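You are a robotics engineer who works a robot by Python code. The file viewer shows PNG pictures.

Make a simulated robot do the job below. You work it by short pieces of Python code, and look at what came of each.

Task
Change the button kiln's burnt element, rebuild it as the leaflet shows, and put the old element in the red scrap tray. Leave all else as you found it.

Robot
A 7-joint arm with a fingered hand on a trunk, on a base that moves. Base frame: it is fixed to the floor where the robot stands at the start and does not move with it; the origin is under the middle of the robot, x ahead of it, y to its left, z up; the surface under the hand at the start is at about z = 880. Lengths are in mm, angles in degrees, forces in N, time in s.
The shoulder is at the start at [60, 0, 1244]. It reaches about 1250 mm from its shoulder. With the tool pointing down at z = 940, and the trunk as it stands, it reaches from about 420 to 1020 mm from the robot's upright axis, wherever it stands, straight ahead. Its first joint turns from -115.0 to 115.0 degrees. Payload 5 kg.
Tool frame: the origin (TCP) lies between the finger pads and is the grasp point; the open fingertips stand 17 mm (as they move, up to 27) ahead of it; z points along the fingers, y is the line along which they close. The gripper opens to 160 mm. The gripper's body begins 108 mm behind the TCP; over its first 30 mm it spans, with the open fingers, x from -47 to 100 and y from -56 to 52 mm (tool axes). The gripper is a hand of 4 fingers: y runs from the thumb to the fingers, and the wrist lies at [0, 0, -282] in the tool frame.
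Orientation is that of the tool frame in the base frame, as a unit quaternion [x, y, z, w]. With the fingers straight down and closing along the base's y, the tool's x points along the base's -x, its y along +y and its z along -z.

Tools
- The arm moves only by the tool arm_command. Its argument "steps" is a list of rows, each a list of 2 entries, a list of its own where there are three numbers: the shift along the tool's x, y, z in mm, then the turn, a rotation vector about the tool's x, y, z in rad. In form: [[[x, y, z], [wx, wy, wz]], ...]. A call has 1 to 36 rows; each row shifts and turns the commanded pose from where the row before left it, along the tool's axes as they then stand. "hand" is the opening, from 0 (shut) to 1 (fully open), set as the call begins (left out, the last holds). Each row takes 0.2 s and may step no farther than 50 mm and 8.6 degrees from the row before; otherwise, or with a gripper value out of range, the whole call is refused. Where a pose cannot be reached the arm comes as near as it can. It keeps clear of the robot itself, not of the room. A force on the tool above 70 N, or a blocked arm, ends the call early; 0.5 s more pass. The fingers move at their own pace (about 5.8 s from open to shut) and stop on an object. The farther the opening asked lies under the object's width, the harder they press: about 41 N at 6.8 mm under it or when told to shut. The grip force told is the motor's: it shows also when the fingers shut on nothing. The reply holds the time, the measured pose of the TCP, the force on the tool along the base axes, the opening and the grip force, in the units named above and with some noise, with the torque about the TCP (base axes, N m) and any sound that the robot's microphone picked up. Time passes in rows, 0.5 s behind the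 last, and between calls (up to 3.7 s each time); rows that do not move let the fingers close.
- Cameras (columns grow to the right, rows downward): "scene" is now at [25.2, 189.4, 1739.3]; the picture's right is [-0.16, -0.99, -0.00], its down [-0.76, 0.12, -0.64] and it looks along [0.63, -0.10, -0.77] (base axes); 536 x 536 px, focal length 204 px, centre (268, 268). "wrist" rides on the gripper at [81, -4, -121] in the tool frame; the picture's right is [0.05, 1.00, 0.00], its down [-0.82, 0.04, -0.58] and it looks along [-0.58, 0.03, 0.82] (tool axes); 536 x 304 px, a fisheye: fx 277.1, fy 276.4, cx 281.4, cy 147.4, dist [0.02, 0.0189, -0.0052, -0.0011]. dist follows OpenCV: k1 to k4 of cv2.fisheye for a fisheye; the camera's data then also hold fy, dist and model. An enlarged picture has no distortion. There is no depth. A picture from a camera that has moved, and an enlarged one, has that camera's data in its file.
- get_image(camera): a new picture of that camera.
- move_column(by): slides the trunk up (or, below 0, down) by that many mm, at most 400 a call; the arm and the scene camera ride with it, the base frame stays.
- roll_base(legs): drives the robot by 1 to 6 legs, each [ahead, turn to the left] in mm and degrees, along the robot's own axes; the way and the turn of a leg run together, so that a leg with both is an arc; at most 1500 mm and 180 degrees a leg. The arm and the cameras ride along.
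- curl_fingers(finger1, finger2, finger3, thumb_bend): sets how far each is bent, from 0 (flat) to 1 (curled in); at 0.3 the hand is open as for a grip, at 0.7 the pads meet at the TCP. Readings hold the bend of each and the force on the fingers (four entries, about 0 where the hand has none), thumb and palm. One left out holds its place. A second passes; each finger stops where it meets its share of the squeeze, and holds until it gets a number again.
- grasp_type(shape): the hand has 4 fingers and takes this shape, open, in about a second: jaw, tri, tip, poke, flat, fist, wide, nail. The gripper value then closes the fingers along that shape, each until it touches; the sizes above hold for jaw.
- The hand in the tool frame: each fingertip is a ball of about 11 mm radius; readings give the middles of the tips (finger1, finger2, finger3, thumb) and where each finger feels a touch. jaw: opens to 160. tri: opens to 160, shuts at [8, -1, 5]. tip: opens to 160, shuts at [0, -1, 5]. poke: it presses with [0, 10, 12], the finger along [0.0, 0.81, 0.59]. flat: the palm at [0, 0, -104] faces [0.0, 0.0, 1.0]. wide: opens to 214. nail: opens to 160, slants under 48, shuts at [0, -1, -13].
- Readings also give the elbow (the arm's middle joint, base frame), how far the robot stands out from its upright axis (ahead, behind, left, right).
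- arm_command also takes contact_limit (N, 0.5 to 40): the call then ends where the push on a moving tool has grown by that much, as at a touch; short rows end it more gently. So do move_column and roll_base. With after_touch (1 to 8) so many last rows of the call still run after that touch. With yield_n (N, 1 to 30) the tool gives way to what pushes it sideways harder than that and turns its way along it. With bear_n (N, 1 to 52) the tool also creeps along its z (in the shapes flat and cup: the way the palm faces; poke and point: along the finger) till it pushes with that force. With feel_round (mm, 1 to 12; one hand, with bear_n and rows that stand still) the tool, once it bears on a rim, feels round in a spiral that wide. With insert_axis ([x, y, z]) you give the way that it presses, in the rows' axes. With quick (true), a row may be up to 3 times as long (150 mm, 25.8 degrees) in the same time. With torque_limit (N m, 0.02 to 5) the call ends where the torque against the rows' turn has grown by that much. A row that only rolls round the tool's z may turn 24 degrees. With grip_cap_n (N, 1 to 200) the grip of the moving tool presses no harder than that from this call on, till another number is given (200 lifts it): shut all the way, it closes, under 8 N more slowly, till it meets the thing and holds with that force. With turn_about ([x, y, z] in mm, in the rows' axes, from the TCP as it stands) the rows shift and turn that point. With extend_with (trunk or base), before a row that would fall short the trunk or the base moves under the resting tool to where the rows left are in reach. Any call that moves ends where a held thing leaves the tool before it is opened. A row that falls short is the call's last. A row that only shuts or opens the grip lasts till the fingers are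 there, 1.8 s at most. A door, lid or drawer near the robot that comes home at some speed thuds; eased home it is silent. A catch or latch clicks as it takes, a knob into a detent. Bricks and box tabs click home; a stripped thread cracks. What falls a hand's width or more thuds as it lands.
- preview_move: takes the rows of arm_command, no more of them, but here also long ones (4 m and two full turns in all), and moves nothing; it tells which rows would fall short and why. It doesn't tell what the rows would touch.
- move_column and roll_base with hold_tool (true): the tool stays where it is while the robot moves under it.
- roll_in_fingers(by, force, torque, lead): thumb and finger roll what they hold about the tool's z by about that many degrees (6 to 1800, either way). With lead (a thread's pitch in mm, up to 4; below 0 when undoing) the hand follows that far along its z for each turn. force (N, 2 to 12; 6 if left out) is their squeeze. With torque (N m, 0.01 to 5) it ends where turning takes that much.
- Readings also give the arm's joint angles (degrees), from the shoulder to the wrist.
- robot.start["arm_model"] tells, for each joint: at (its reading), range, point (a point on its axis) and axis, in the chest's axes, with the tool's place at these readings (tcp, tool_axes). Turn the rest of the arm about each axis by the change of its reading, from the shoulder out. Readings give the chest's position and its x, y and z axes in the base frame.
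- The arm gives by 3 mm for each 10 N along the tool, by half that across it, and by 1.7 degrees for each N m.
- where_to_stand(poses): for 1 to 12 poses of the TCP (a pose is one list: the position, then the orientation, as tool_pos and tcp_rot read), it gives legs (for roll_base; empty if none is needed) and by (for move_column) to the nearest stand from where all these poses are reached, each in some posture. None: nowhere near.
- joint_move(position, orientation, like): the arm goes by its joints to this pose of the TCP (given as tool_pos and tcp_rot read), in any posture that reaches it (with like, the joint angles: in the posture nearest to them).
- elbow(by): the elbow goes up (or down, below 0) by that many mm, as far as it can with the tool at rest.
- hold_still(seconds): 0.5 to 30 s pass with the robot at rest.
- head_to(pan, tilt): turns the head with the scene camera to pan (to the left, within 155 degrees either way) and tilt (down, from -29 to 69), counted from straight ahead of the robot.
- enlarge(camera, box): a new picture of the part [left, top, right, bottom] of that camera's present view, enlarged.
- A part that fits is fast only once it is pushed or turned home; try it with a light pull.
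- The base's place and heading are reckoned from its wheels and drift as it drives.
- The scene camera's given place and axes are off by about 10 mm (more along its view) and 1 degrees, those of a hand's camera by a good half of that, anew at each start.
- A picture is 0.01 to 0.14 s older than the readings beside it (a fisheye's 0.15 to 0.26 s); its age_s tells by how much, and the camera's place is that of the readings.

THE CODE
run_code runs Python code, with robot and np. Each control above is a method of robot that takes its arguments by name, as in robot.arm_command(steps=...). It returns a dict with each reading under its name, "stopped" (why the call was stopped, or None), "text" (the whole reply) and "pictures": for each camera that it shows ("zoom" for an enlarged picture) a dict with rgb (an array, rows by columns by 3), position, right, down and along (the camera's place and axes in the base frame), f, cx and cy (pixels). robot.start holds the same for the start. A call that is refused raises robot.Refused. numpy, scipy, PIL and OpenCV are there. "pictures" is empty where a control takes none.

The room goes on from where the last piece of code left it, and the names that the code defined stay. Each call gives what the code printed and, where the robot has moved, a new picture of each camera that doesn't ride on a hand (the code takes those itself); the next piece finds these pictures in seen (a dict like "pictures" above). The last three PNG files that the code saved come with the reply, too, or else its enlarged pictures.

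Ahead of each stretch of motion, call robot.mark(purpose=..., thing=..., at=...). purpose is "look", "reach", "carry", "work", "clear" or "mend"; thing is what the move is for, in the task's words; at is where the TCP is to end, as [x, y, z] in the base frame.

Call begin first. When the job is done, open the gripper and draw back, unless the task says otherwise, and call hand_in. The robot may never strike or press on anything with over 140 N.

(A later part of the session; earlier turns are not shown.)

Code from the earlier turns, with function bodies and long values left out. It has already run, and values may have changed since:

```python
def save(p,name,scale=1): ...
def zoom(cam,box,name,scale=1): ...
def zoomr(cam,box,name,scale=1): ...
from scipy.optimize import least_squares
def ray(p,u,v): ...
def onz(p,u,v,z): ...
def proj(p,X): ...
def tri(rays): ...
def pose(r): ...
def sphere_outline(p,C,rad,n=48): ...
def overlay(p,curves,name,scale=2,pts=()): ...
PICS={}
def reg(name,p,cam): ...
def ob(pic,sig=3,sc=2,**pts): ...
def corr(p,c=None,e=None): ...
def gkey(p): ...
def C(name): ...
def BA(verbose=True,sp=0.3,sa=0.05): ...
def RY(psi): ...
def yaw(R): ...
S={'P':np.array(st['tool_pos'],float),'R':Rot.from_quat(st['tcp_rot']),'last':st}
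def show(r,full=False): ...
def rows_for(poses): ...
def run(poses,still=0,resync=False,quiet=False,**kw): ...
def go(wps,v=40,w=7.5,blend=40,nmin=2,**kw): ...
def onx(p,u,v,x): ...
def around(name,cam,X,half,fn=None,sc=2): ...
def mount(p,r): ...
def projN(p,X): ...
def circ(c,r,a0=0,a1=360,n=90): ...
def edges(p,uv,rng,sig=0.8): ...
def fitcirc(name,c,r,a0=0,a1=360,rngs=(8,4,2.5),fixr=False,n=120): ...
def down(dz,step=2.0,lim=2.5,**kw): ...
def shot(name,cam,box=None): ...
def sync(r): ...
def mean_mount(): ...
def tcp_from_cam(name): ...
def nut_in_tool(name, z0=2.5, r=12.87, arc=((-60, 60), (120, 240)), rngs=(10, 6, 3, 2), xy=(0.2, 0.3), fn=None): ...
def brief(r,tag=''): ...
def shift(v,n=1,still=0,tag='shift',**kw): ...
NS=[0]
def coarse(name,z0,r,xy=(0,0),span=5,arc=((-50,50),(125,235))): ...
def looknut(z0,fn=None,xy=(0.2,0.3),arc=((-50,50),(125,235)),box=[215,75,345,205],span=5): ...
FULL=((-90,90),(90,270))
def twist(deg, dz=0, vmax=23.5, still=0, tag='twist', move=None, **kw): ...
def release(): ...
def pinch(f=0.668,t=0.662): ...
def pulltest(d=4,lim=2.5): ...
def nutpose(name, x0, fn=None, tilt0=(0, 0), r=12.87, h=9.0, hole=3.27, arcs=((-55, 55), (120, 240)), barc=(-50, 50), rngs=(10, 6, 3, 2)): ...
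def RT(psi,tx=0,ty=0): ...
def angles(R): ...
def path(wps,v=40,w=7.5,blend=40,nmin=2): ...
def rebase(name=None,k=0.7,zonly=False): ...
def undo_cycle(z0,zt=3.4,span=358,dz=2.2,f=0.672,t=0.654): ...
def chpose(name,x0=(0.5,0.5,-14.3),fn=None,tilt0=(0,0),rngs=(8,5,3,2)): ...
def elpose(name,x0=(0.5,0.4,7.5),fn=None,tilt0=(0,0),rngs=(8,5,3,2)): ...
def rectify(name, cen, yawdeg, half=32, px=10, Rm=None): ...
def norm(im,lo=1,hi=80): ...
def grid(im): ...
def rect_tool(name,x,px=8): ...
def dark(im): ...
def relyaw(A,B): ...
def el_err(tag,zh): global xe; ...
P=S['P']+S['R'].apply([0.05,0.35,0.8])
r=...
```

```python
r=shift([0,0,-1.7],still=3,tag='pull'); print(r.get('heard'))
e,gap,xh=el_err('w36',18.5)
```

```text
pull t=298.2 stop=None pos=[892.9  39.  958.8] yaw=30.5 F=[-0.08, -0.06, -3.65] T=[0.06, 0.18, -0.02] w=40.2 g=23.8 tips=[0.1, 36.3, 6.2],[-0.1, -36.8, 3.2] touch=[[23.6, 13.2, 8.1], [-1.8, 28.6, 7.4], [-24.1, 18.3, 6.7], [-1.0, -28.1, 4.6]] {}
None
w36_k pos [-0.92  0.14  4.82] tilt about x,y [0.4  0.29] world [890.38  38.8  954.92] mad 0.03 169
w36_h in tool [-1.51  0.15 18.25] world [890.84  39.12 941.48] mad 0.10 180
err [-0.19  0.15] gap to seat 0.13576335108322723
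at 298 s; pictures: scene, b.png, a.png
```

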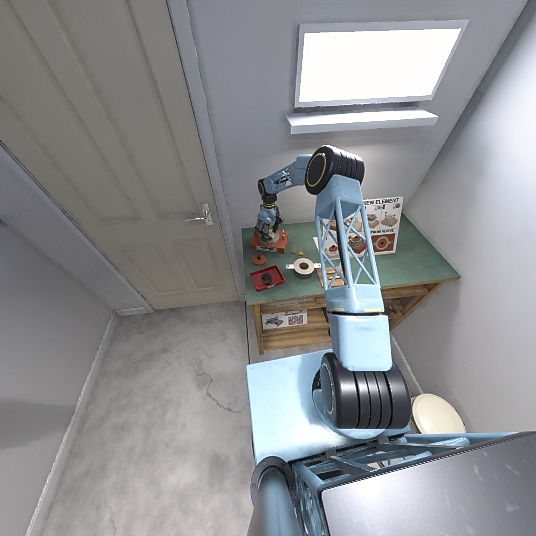

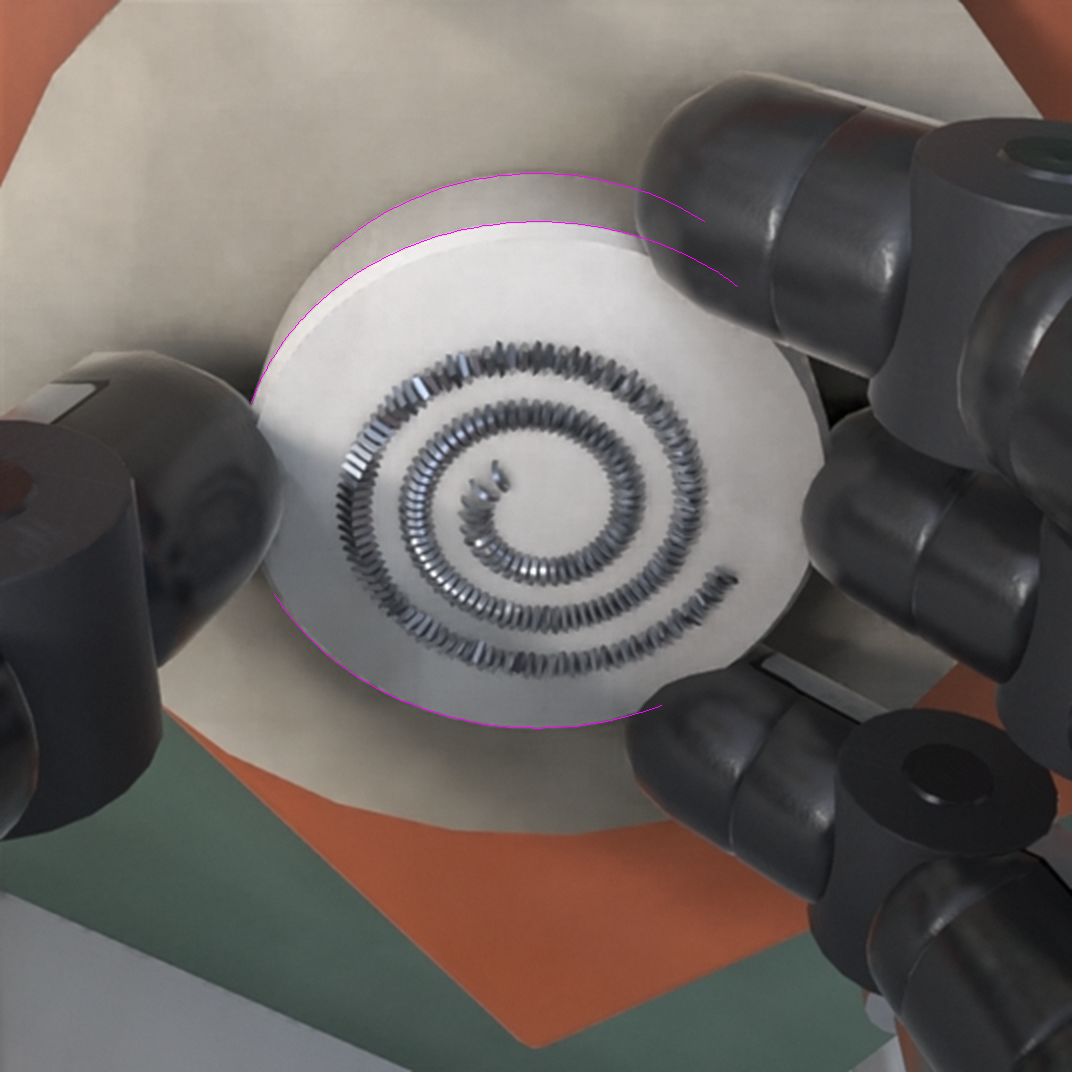

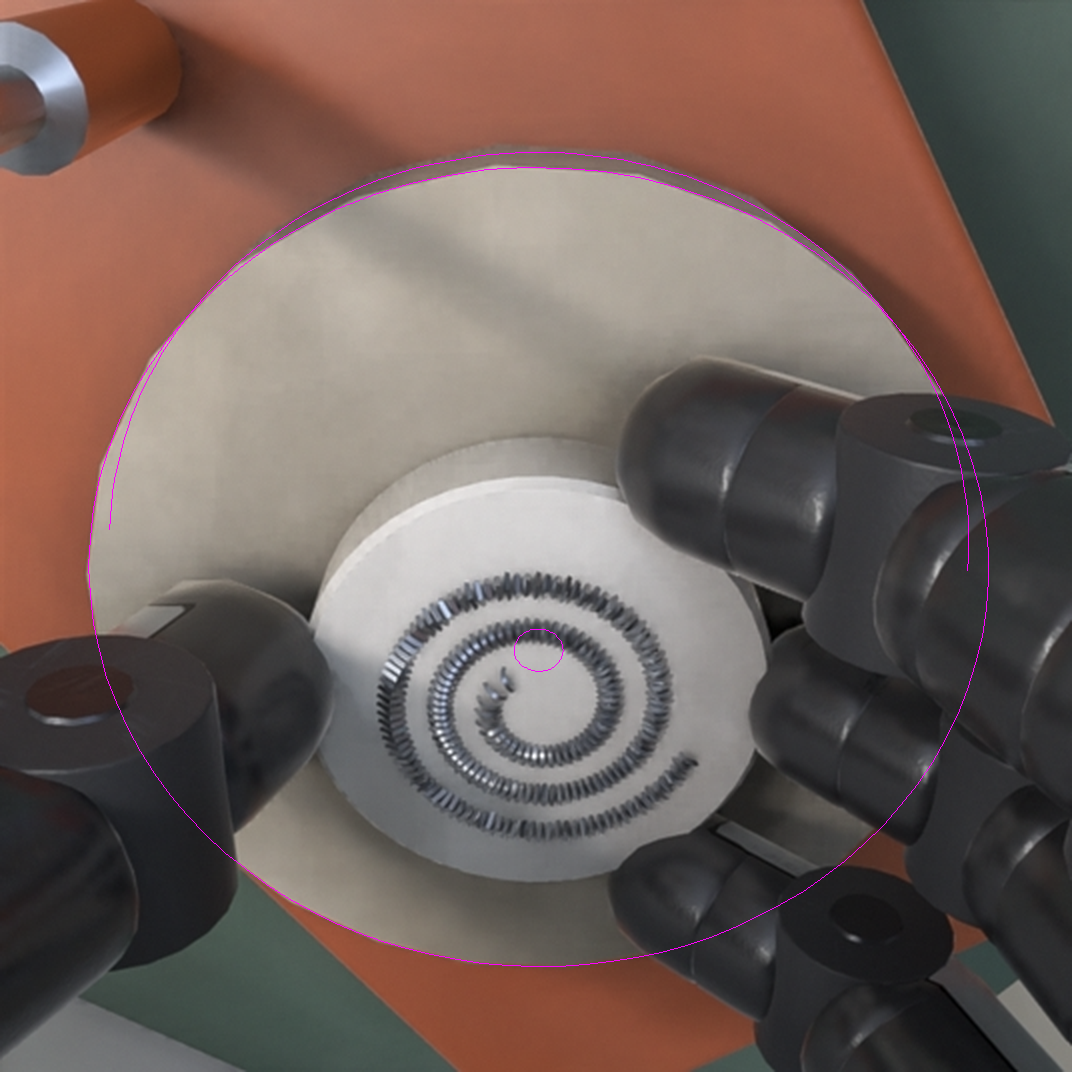

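```python
robot.mark(purpose='clear',thing="new element",at=[893,39,1030])
r=run([],still=5,hand=0.47,quiet=True); brief(r,'open'); print(r['fingertips'],r.get('heard'))
shot('w37','wrist'); rebase('w37')
if r['grasp_force']<1:
    robot.mark(purpose='reach',thing="kiln's chamber",at=[649,-96,912])
    P=S['P'].copy()
    r=go([((P[0],P[1],1050),30.4),((649,-96,1030),45),((649,-96,962),45)],v=33,blend=[30,40],hand=0.78,still=1)
    shot('w38_k','wrist',[150,0,410,260]); rebase('w38_k')
    xc,wc=nut_in_tool('w38_k',z0=36,r=53.1,arc=FULL,rngs=(10,6,4,2),xy=(0,0.5),fn='a.png')
    around('s38','scene',[893,40,950],12,'b.png')
    fitcirc('s38',[892.3,39.6,954],29,rngs=(6,3,2))
```

```text
open t=300.6 stop=None pos=[892.5  38.8 960.8] yaw=30.5 F=[-0.64, -0.1, -1.05] T=[-0.01, -0.02, -0.01] w=76.1 g=0.0 tips=[0.2, 48.9, 6.9],[0.6, -50.4, 4.7] touch=None {}
[[30.1, 47.6, 5.1], [0.2, 48.9, 6.9], [-29.3, 47.6, 6.1], [0.6, -50.4, 4.7]] None
rebase [ 0.3   0.63 -0.01]
t=304.0 stop=None pos=[649.5 -97.2 961.1] yaw=44.67 tilt=[-0.15  0.06] cmd=[649. -96. 962.] F=[-1.0, 1.4, -0.6] T=[0.0, -0.04, 0.0] w=123.5 g=0.1 ff=[0.1, 0.0, 0.0, 0.0, 0.1, 0.1]
    {'fingertips': [[29.8, 72.9, 5.4], [0.4, 72.5, 6.8], [-31.2, 72.7, 5.9], [-0.3, -74.6, 3.8]], "joints allow a turn about the tool's z of": [360.0, -80.0]}
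rebase [ 0.33 -0.27 -0.63]
w38_k in tool [ 0.94 -0.15 39.4 ] world [648.76 -96.29 921.69] mad 0.10 116
s38 c [892.27  39.3  954.  ] r 28.98 n 109 mad 0.11
at 304 s; pictures: scene, a.png, b.png
```

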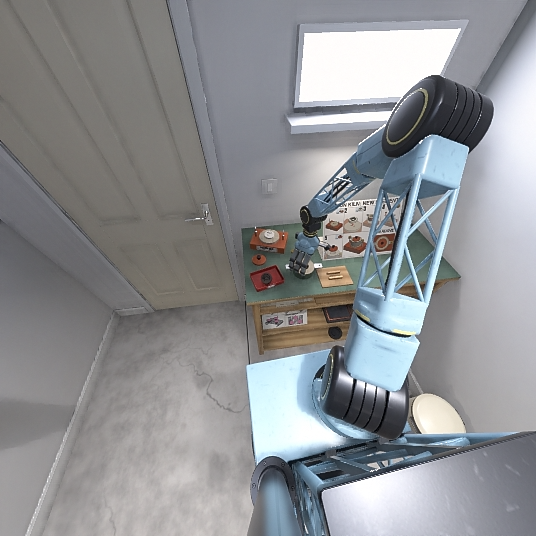

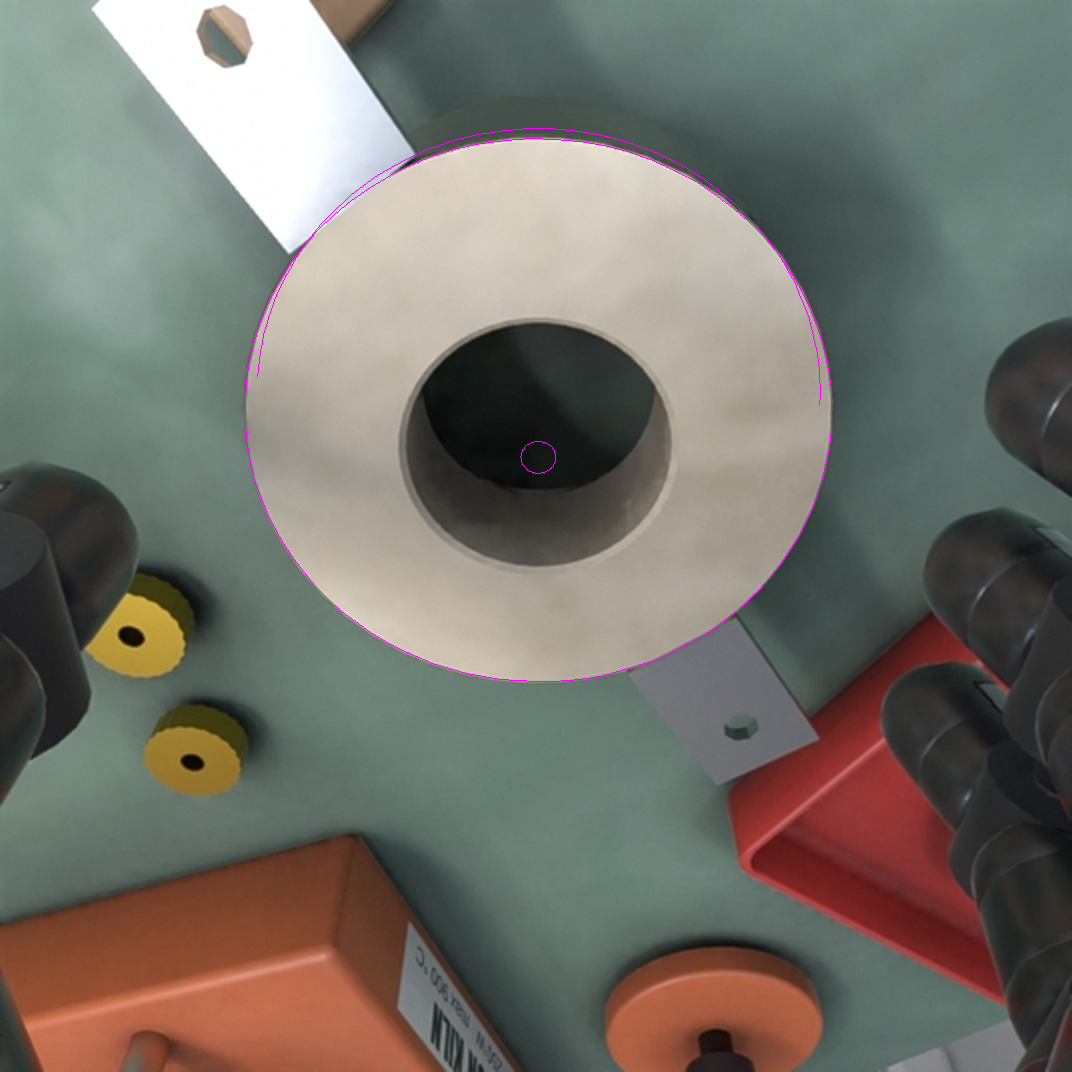

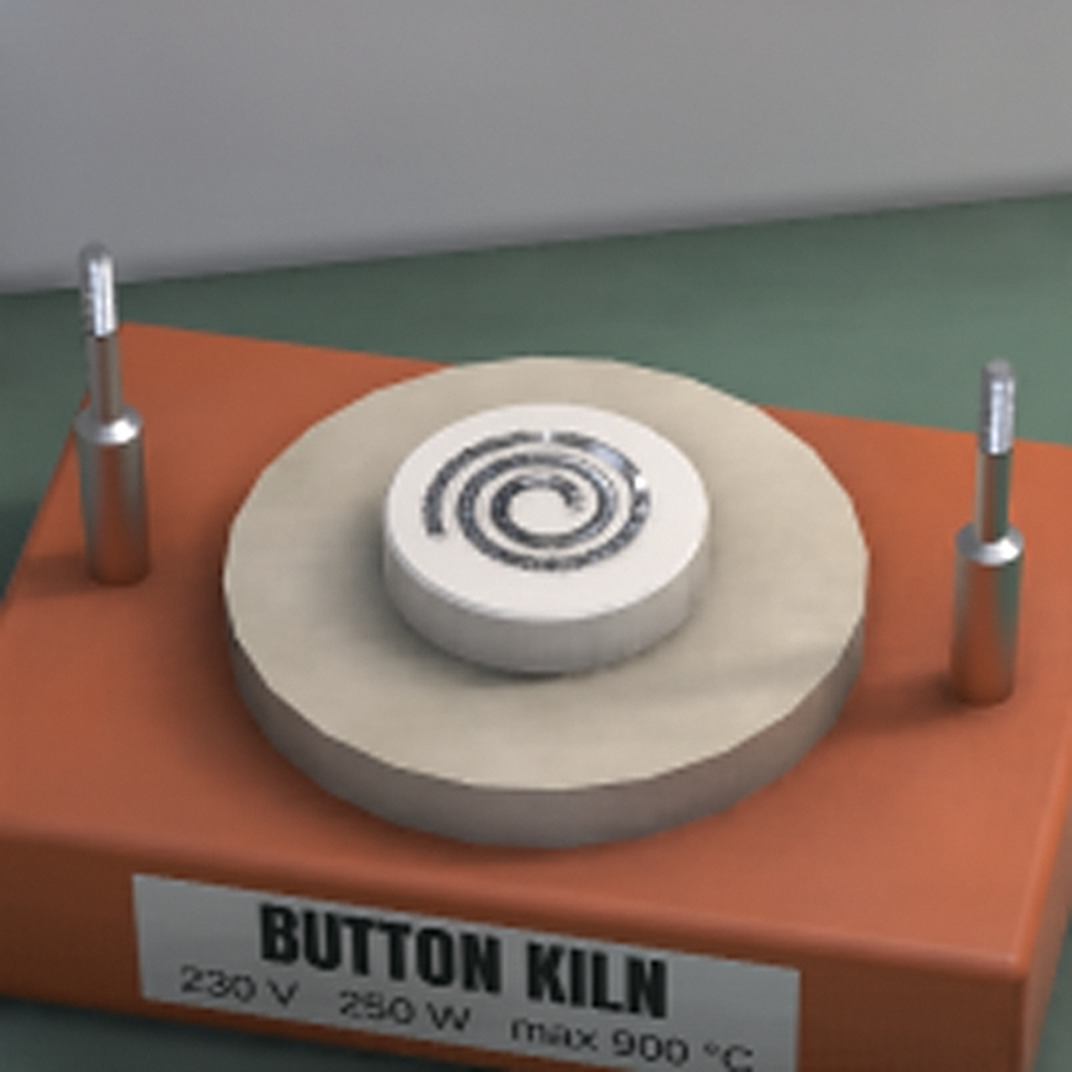

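```python
shot('w39_k','wrist',[150,0,410,260]); print(PICS['w39_k']['position'],PICS['w38_k']['position'],PICS['w39_k']['age_s'])
xc,wc=nut_in_tool('w39_k',z0=37,r=53.1,arc=FULL,rngs=(10,6,4,2),xy=(0,0.5))
tgt=S['P']+S['R'].apply([xc[0]-0.6,xc[1]-0.5,0]); tgt[2]=911.0
r=go([(tgt,45)],v=18,still=2,quiet=True); brief(r,'down')
shot('w40_k','wrist',[130,0,430,300]); xg=chpose('w40_k',rngs=(12,8,4,3,2))
r=run([],still=8,hand=0,grip_cap_n=22,quiet=True); brief(r,'close'); print(r['finger forces'])
shot('w41_k','wrist',[130,0,430,300]); xg=chpose('w41_k',x0=xg[:3],rngs=(8,4,3,2),fn='a.png')
```

```text
[ 594.7 -155.7 1082.1] [ 594.7 -155.7 1082.1] 0.229
w39_k in tool [ 0.95 -0.15 39.39] world [648.75 -96.3  921.7 ] mad 0.10 117
down t=305.4 stop=None pos=[648.9 -97.  910.9] yaw=44.7 F=[-0.2, 0.24, 0.05] T=[-0.02, 0.0, 0.01] w=123.5 g=0.0 tips=[0.4, 72.5, 6.8],[-0.3, -74.6, 3.8] touch=None {}
w40_k pos [ -0.88   1.11 -14.47] tilt about x,y [ 0.28 -0.1 ] world [648.05 -96.64 926.37] mad 0.07 132
close t=308.8 stop=None pos=[648.9 -96.8 910.8] yaw=44.8 F=[-0.01, 0.2, -0.03] T=[0.01, 0.01, 0.0] w=91.3 g=22.7 tips=[-0.1, 61.0, 6.6],[-0.1, -60.3, 3.3] touch=[[26.2, 46.1, 5.8], [0.3, 53.2, 6.2], [-28.8, 46.9, 5.7], [0.2, -51.2, 3.9]] {}
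[6.9, 6.3, 7.6, 0.0, 21.4, 0.1]
w41_k pos [ -0.97   1.51 -14.94] tilt about x,y [ 0.26 -0.18] world [647.89 -96.03 926.75] mad 0.07 125
at 309 s; pictures: scene, a.png
```

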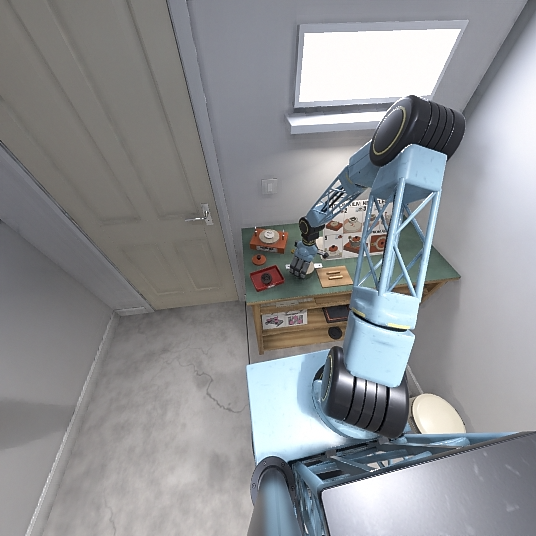

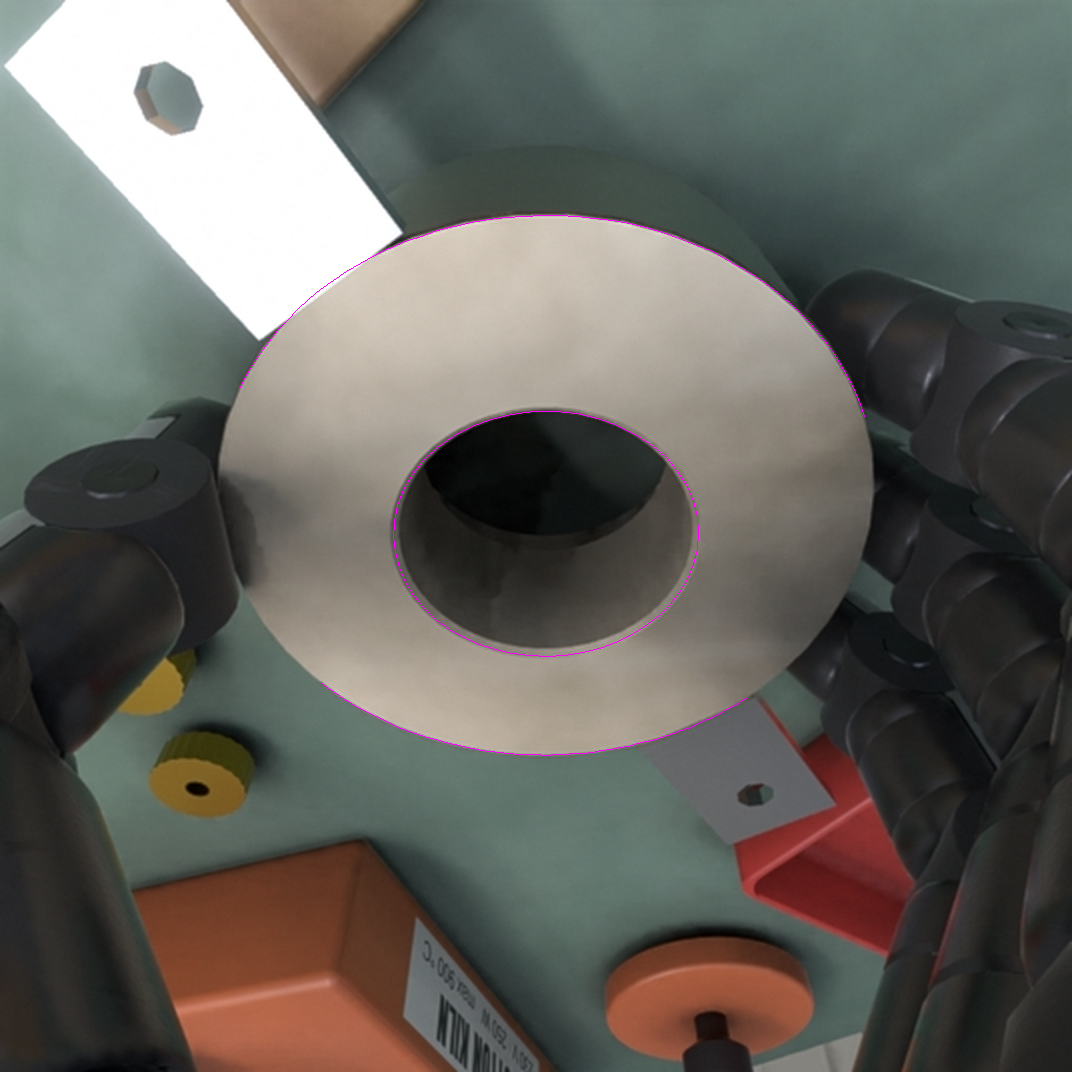

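```python
def intool(name,u,v,z):
    P,R=tcp_from_cam(name); o,d=ray(C(name),u/2,v/2); o=R.inv().apply(o-P); d=R.inv().apply(d); return o+d*(z-o[2])/d[2]
def line(a,b): return (a+b)/2,np.degrees(np.arctan2(*(b-a)[[1,0]])),np.linalg.norm(b-a)
h0=line(intool('w17_k',163,78,-14.5),intool('w17_k',757,785,-14.9)); print('holes before',h0)
h1=line(intool('w41_k',168.5,98,-14.95),intool('w41_k',755.5,795,-14.95)); print('holes now',h1)
s0_=line(intool('w16_k',118.5,97,-27.5),intool('w16_k',769,838,-27.5)); print('studs',s0_)
s1_=line(intool('w14_k',232,61,41),intool('w14_k',739,734,41)); print('studs',s1_)
def hearth_xy(name,z,xy,arc=((-48,48),),rngs=(14,8,4),fn=None):
    P,R=tcp_from_cam(name); p=C(name); x=np.array([xy[0],xy[1],z],float)
    for rng in rngs:
        E=np.vstack([edges(p,projN(p,P+R.apply(circ(x,57.8,a,b,100))),rng) for a,b in arc])
        o=R.inv().apply(p['position']-P); D=R.inv().apply([ray(p,u,v)[1] for u,v in E])
        f=lambda x:np.r_[np.linalg.norm((o+D*((x[2]-o[2])/D[:,2:]))[:,:2]-x[:2],axis=1)-57.8,[(x[2]-z)*0.1]*9]
        s=least_squares(f,x,loss='cauchy',f_scale=0.3); x=s.x
    print(name,'hearth',x,'mad %.2f'%np.median(abs(s.fun)),len(E))
    if fn: overlay(p,[projN(p,P+R.apply(circ(x,57.8,-60,60)))],fn)
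    return x
hearth_xy('w16_k',31.5,(0.8,0.3),arc=((-35,45),),rngs=(5,3)); hearth_xy('w17_k',56.5,(0.8,0.3),arc=((-38,48),),rngs=(6,3))
```

```text
holes before (array([  1.77,   1.23, -14.7 ]), np.float64(142.71868466242546), np.float64(159.35204351107058))
holes now (array([ -0.91,   1.59, -14.95]), np.float64(143.01454474062015), np.float64(160.39918401482265))
studs (array([  1.72,   1.2 , -27.5 ]), np.float64(142.83098286482317), np.float64(158.58877458977378))
studs (array([-2.25,  0.23, 41.  ]), np.float64(142.87832772833917), np.float64(160.5425380739305))
w16_k hearth [ 0.75  1.21 30.96] mad 0.18 90
w17_k hearth [ 0.65  1.78 56.95] mad 0.11 100
at 309 s; pictures: none, as the robot has not moved
```

```python
robot.mark(purpose='carry',thing="kiln's chamber",at=[893,39,971])
P=S['P'].copy(); H=np.array([892.9,39.6])-RY(30.3).apply([-0.97,1.5,0])[:2]
r=go([((P[0],P[1],1060),45),((H[0],H[1],1062),30.3),((H[0],H[1],995),30.3)],v=32,blend=[70,22],still=3)
def ch_err(tag,zh):
    global xg
    shot(tag,'wrist',[130,0,430,300]); xg=chpose(tag,x0=xg[:3],rngs=(6,4,3,2))
    xh=hearth_xy(tag,zh,xg[:2],arc=((-38,48),),rngs=(9,6,3),fn='a.png')
    e=xh[:2]-(xg[:2]+[-0.55,0.55]); print('err',e,'above seat',xh[2]-xg[2]-45.7); return e,xh
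e,xh=ch_err('w42',S['last']['tool_pos'][2]-940.2); rebase('w42',k=0.5)
around('s42','scene',[892,40,980],26,'b.png')
save(shot('w42_r','wrist',[125,0,225,100]),'c.png',1)
```

```text
t=312.9 stop=None pos=[894.3  38.6 995. ] yaw=30.27 tilt=[-0.05 -0.25] cmd=[892.82  37.82 995.  ] F=[0.3, -0.6, -2.5] T=[-0.01, -0.03, 0.01] w=91.3 g=21.4 ff=[6.9, 6.2, 7.7, 0.1, 21.2, 0.1]
    {'mean force': [0.16, -0.29, -3.4], 'fingertips': [[30.1, 52.5, 6.5], [-0.1, 61.0, 6.6], [-29.8, 54.7, 6.4], [-0.1, -60.3, 3.3]], 'touch': [[26.9, 45.8, 6.6], [-0.3, 52.9, 6.1], [-28.1, 47.3, 5.8], [0.0, -50.8, 3.7]], "joints allow a turn about the tool's z of": [320.0, -80.0]}
w42 pos [ -1.     1.37 -14.52] tilt about x,y [ 0.17 -0.43] world [ 893.58   39.44 1009.96] mad 0.10 118
w42 hearth [-0.08  1.61 55.04] mad 0.10 100
err [ 1.47 -0.31] above seat 23.865982326075155
rebase [0.52 0.17 0.11]
at 313 s; pictures: scene, a.png, b.png, c.png
```

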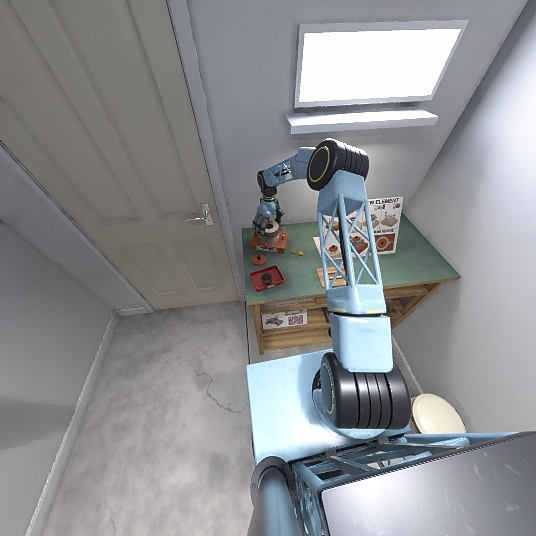

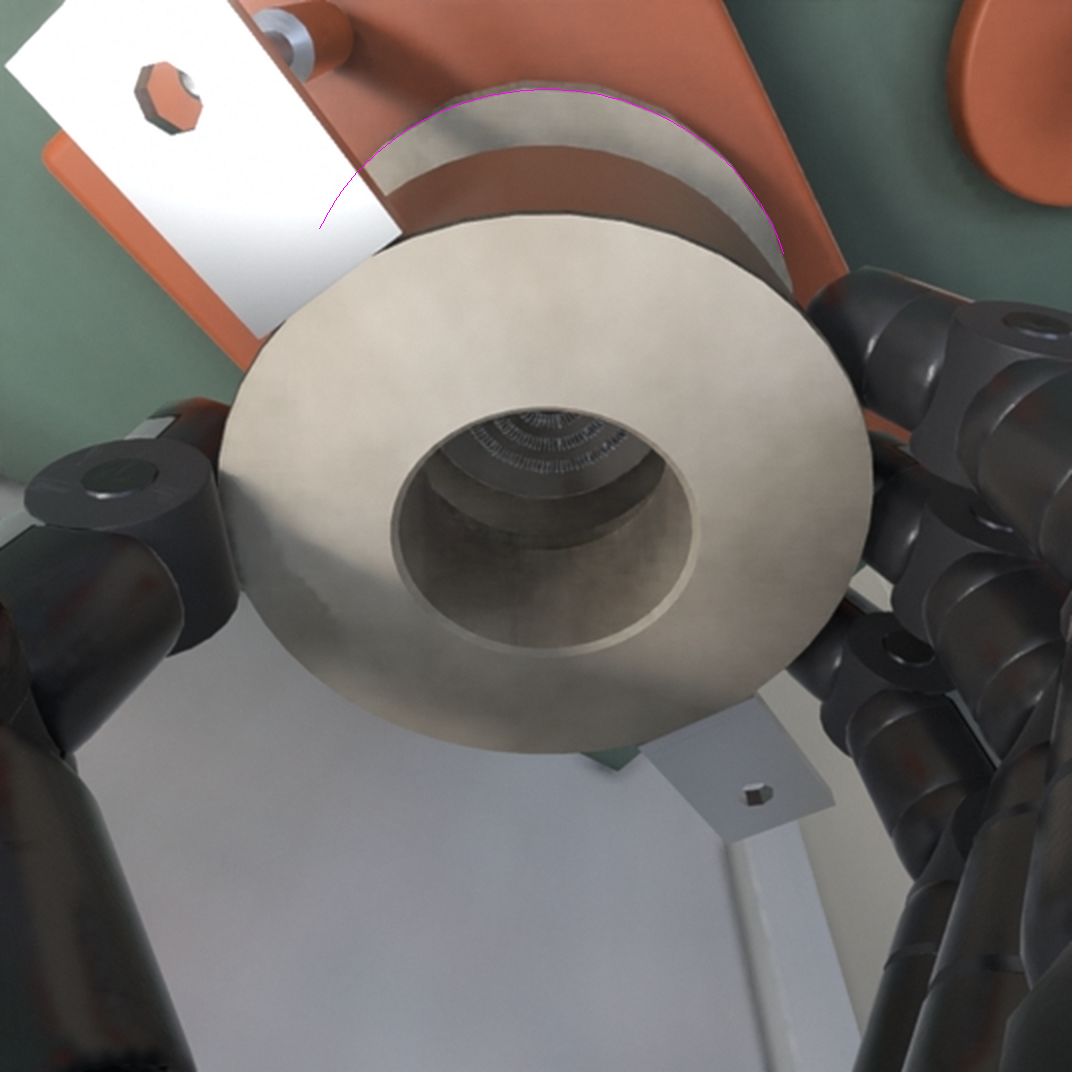

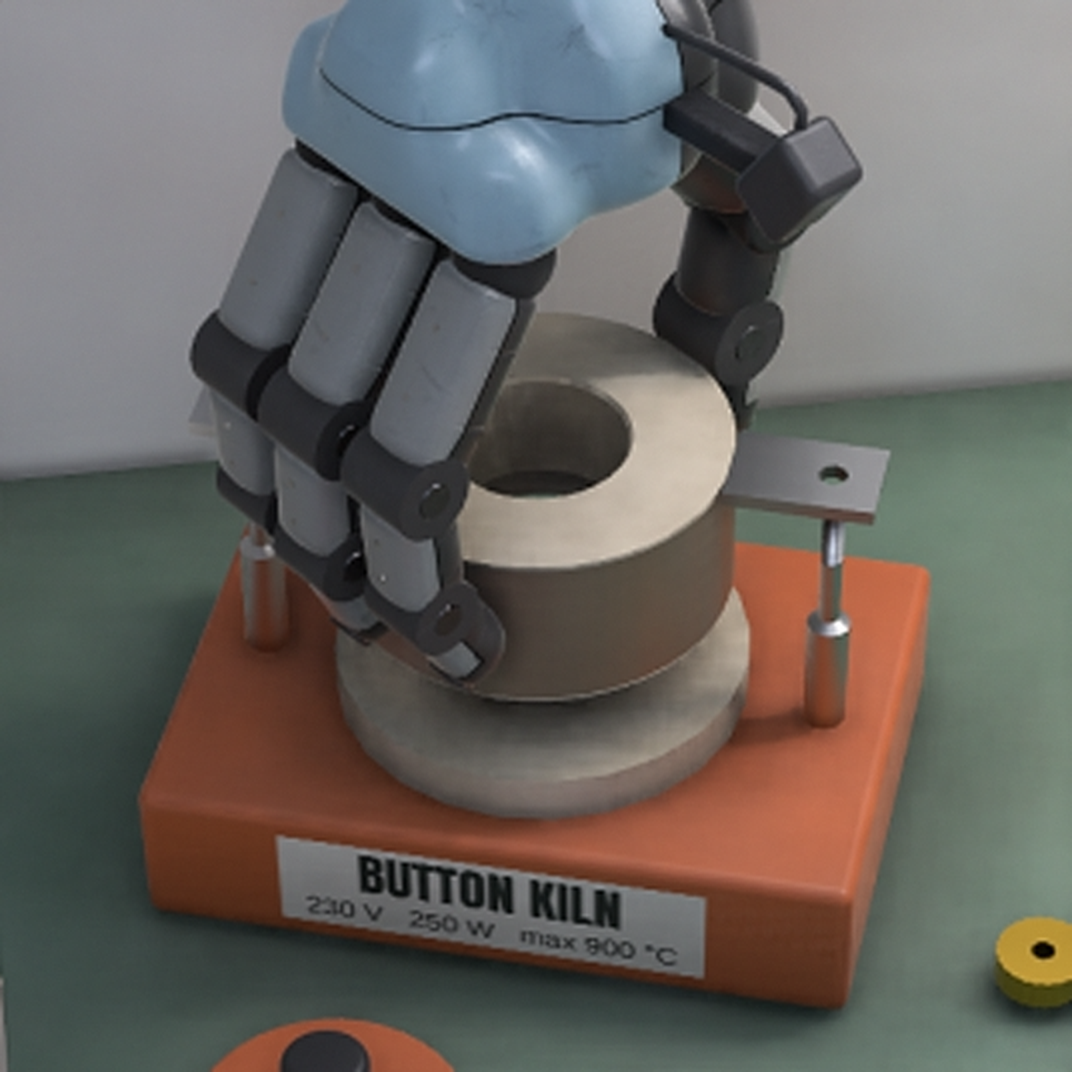

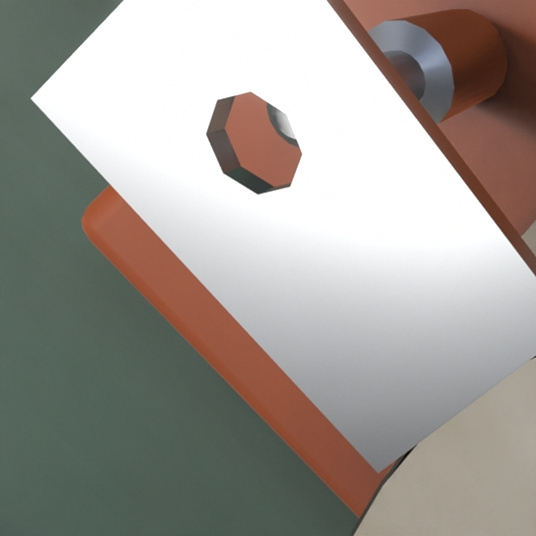

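```python
r=shift([1.3,-0.3,5],n=2,still=3)
e,xh=ch_err('w43',S['last']['tool_pos'][2]-940.2)
save(shot('w43_r','wrist',[125,0,225,100]),'c.png',1)
if np.linalg.norm(e)<1.6:
    k=0.6 if np.linalg.norm(e)>0.6 else 0
    P=S['P']+S['R'].apply([k*e[0],k*e[1],0.7])
    r=run([(P+[0,0,-1.5*i],S['R']) for i in range(8)],still=2,contact_limit=4,quiet=True); brief(r,'feed')
    e,xh=ch_err('w44',S['last']['tool_pos'][2]-940.2)
```

```text
shift t=314.0 stop=None pos=[892.2  36.1 990.2] yaw=30.3 F=[-0.04, 0.04, -3.04] T=[0.05, 0.01, -0.04] w=91.3 g=21.8 tips=[-0.1, 61.0, 6.6],[-0.1, -60.3, 3.3] touch=[[27.0, 45.9, 6.1], [-0.1, 53.5, 6.5], [-28.4, 46.4, 5.8], [0.0, -50.6, 3.8]] {}
w43 pos [ -1.02   1.38 -14.49] tilt about x,y [ 0.1  -0.47] world [ 892.87   37.66 1004.79] mad 0.10 120
w43 hearth [-2.39  2.37 49.92] mad 0.16 99
err [-0.82  0.45] above seat 18.711178386539828
feed t=316.2 stop=None pos=[891.5  37.4 977.4] yaw=30.4 F=[0.61, 0.29, -3.0] T=[-0.01, 0.0, 0.04] w=91.2 g=21.8 tips=[-0.1, 61.0, 6.6],[-0.1, -60.3, 3.3] touch=[[26.5, 46.3, 6.4], [0.5, 52.8, 6.1], [-27.5, 47.7, 6.4], [1.7, -50.8, 4.5]] {}
w44 pos [ -1.08   1.36 -14.43] tilt about x,y [ 0.08 -0.49] world [891.8   38.68 991.88] mad 0.10 113
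w44 hearth [-2.07  1.46 37.44] mad 0.14 92
err [-0.44 -0.45] above seat 6.1634170130364865
at 316 s; pictures: scene, c.png, a.png
```

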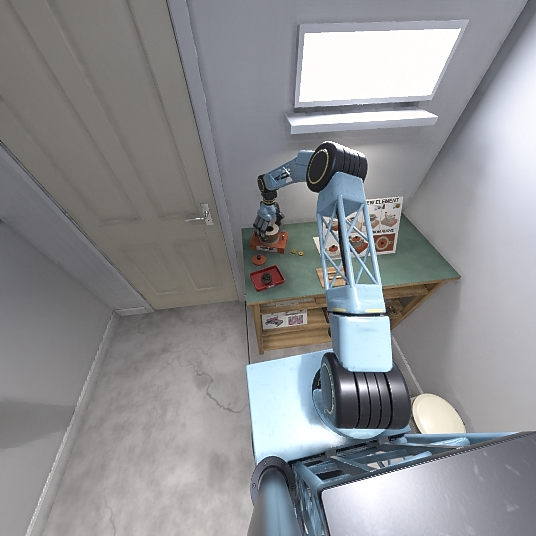

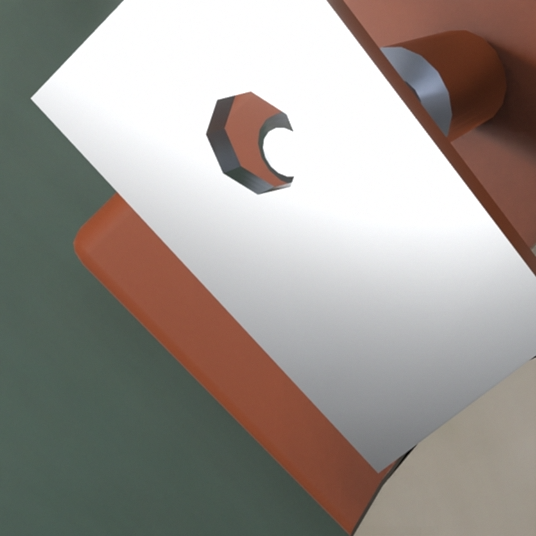

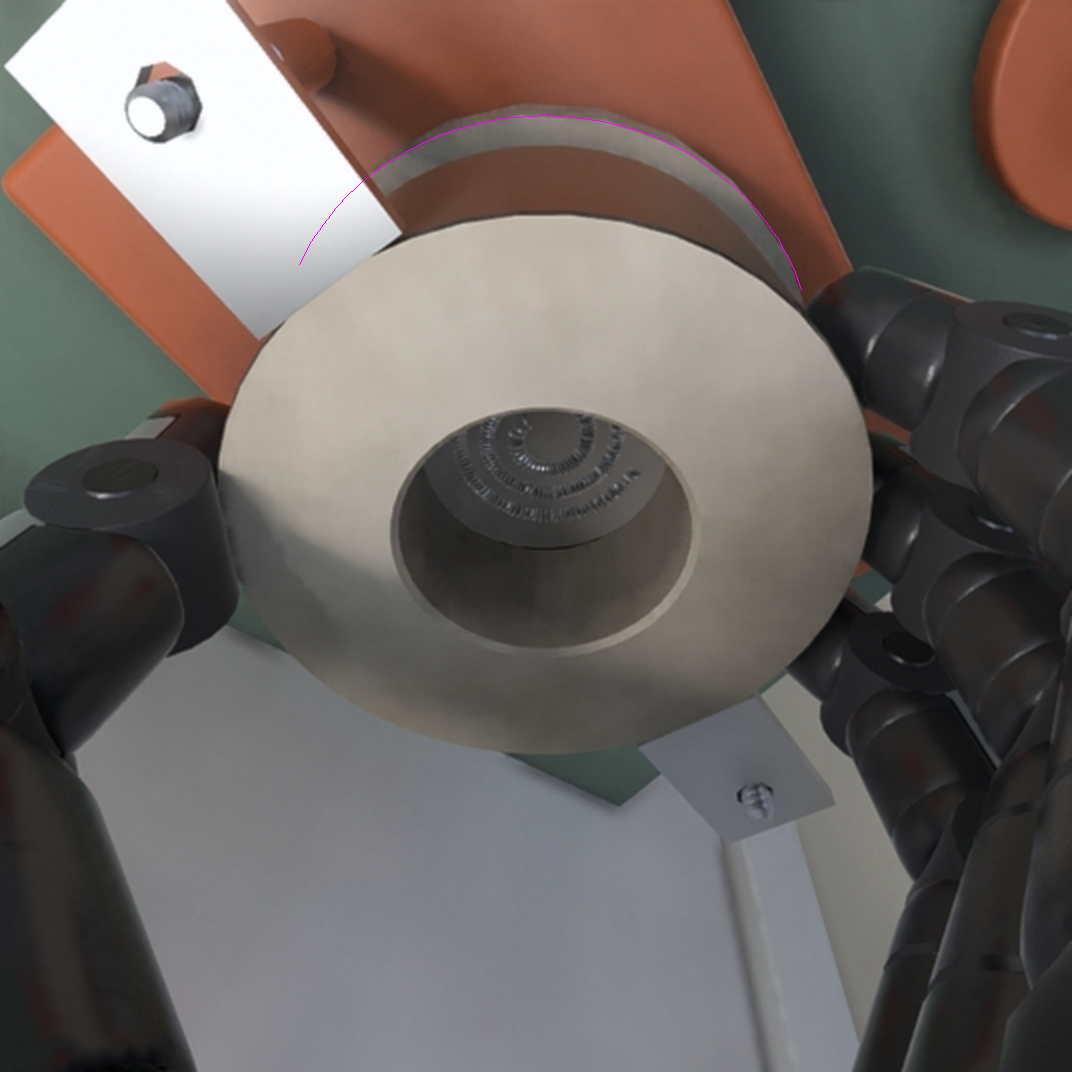

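```python
r=shift([-0.25,-0.25,8.4],n=6,still=3,contact_limit=9,tag='seat')
e,xh=ch_err('w45',S['last']['tool_pos'][2]-940.2)
if S['last'].get('mean force',S['last']['contact_force'])[2]>-1 and S['last']['tool_pos'][2]<973.5:
    robot.mark(purpose='clear',thing="kiln's chamber",at=[893,39,1035])
    r=run([],still=5,hand=0.8,quiet=True); brief(r,'open')
    shot('w46','wrist',[130,0,430,300]); xg=chpose('w46',x0=xg[:3],rngs=(8,4,3,2),fn='b.png'); rebase('w46')
    if r['grasp_force']<1:
        robot.mark(purpose='reach',thing="right thumb nut",at=[791,-81,899])
        P=S['P'].copy()
        r=go([((P[0],P[1],1045),30.3),((790.3,-81,1040),58)],v=32,blend=30,quiet=True)
        r=robot.grasp_type(shape='tip'); S['last']=r
        r=go([((790.3,-81,922),60,-0.5)],v=9,hand=0.235,still=3)
        x=looknut(28,'c.png',arc=FULL); rebase('n%d'%NS[0])
```

```text
seat t=318.2 stop=None pos=[892.9  36.6 971.1] yaw=30.4 F=[0.47, -0.51, -0.22] T=[0.05, 0.03, 0.09] w=91.2 g=22.0 tips=[-0.1, 61.0, 6.6],[-0.1, -60.3, 3.3] touch=[[26.8, 46.1, 5.6], [0.6, 52.7, 5.7], [-28.0, 47.3, 6.5], [0.4, -51.5, 4.2]] {}
w45 pos [ -1.08   1.36 -14.5 ] tilt about x,y [ 0.09 -0.59] world [892.95  39.46 985.03] mad 0.10 111
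w45 hearth [-1.38  0.19 27.64] mad 0.20 79
err [ 0.25 -1.72] above seat -3.561473758664988
open t=320.8 stop=None pos=[893.3  37.5 971.6] yaw=30.3 F=[-0.07, 0.02, 0.41] T=[0.03, 0.01, 0.02] w=129.1 g=0.1 tips=[-0.2, 74.8, 6.8],[0.0, -77.5, 3.8] touch=None {}
w46 pos [ -0.9    1.3  -15.67] tilt about x,y [-0.04 -0.61] world [892.67  39.45 985.76] mad 0.12 109
rebase [-0.05  0.15  0.23]
t=328.0 stop=None pos=[789.3 -81.9 922.2] yaw=59.90 tilt=[-0.2  -0.11] cmd=[790.3 -81.  922. ] F=[-0.4, -0.2, 0.7] T=[-0.01, 0.03, -0.01] w=37.8 g=0.0 ff=[0.0, 0.0, 0.1, 0.1, 0.0, 0.0]
    {'mean force': [-0.14, -0.12, -0.16], 'fingertips': [[30.4, 123.9, -13.8], [0.4, 30.0, 7.1], [-30.5, 124.5, -15.0], [0.4, -31.6, 3.2]], "joints allow a turn about the tool's z of": [360.0, -60.0]}
n50 in tool [-1.28 -1.87 27.49] world [791.15 -80.7  895.11] mad 0.12 115
rebase [-0.79 -0.26  0.29]
at 328 s; pictures: scene, a.png, b.png, c.png
```

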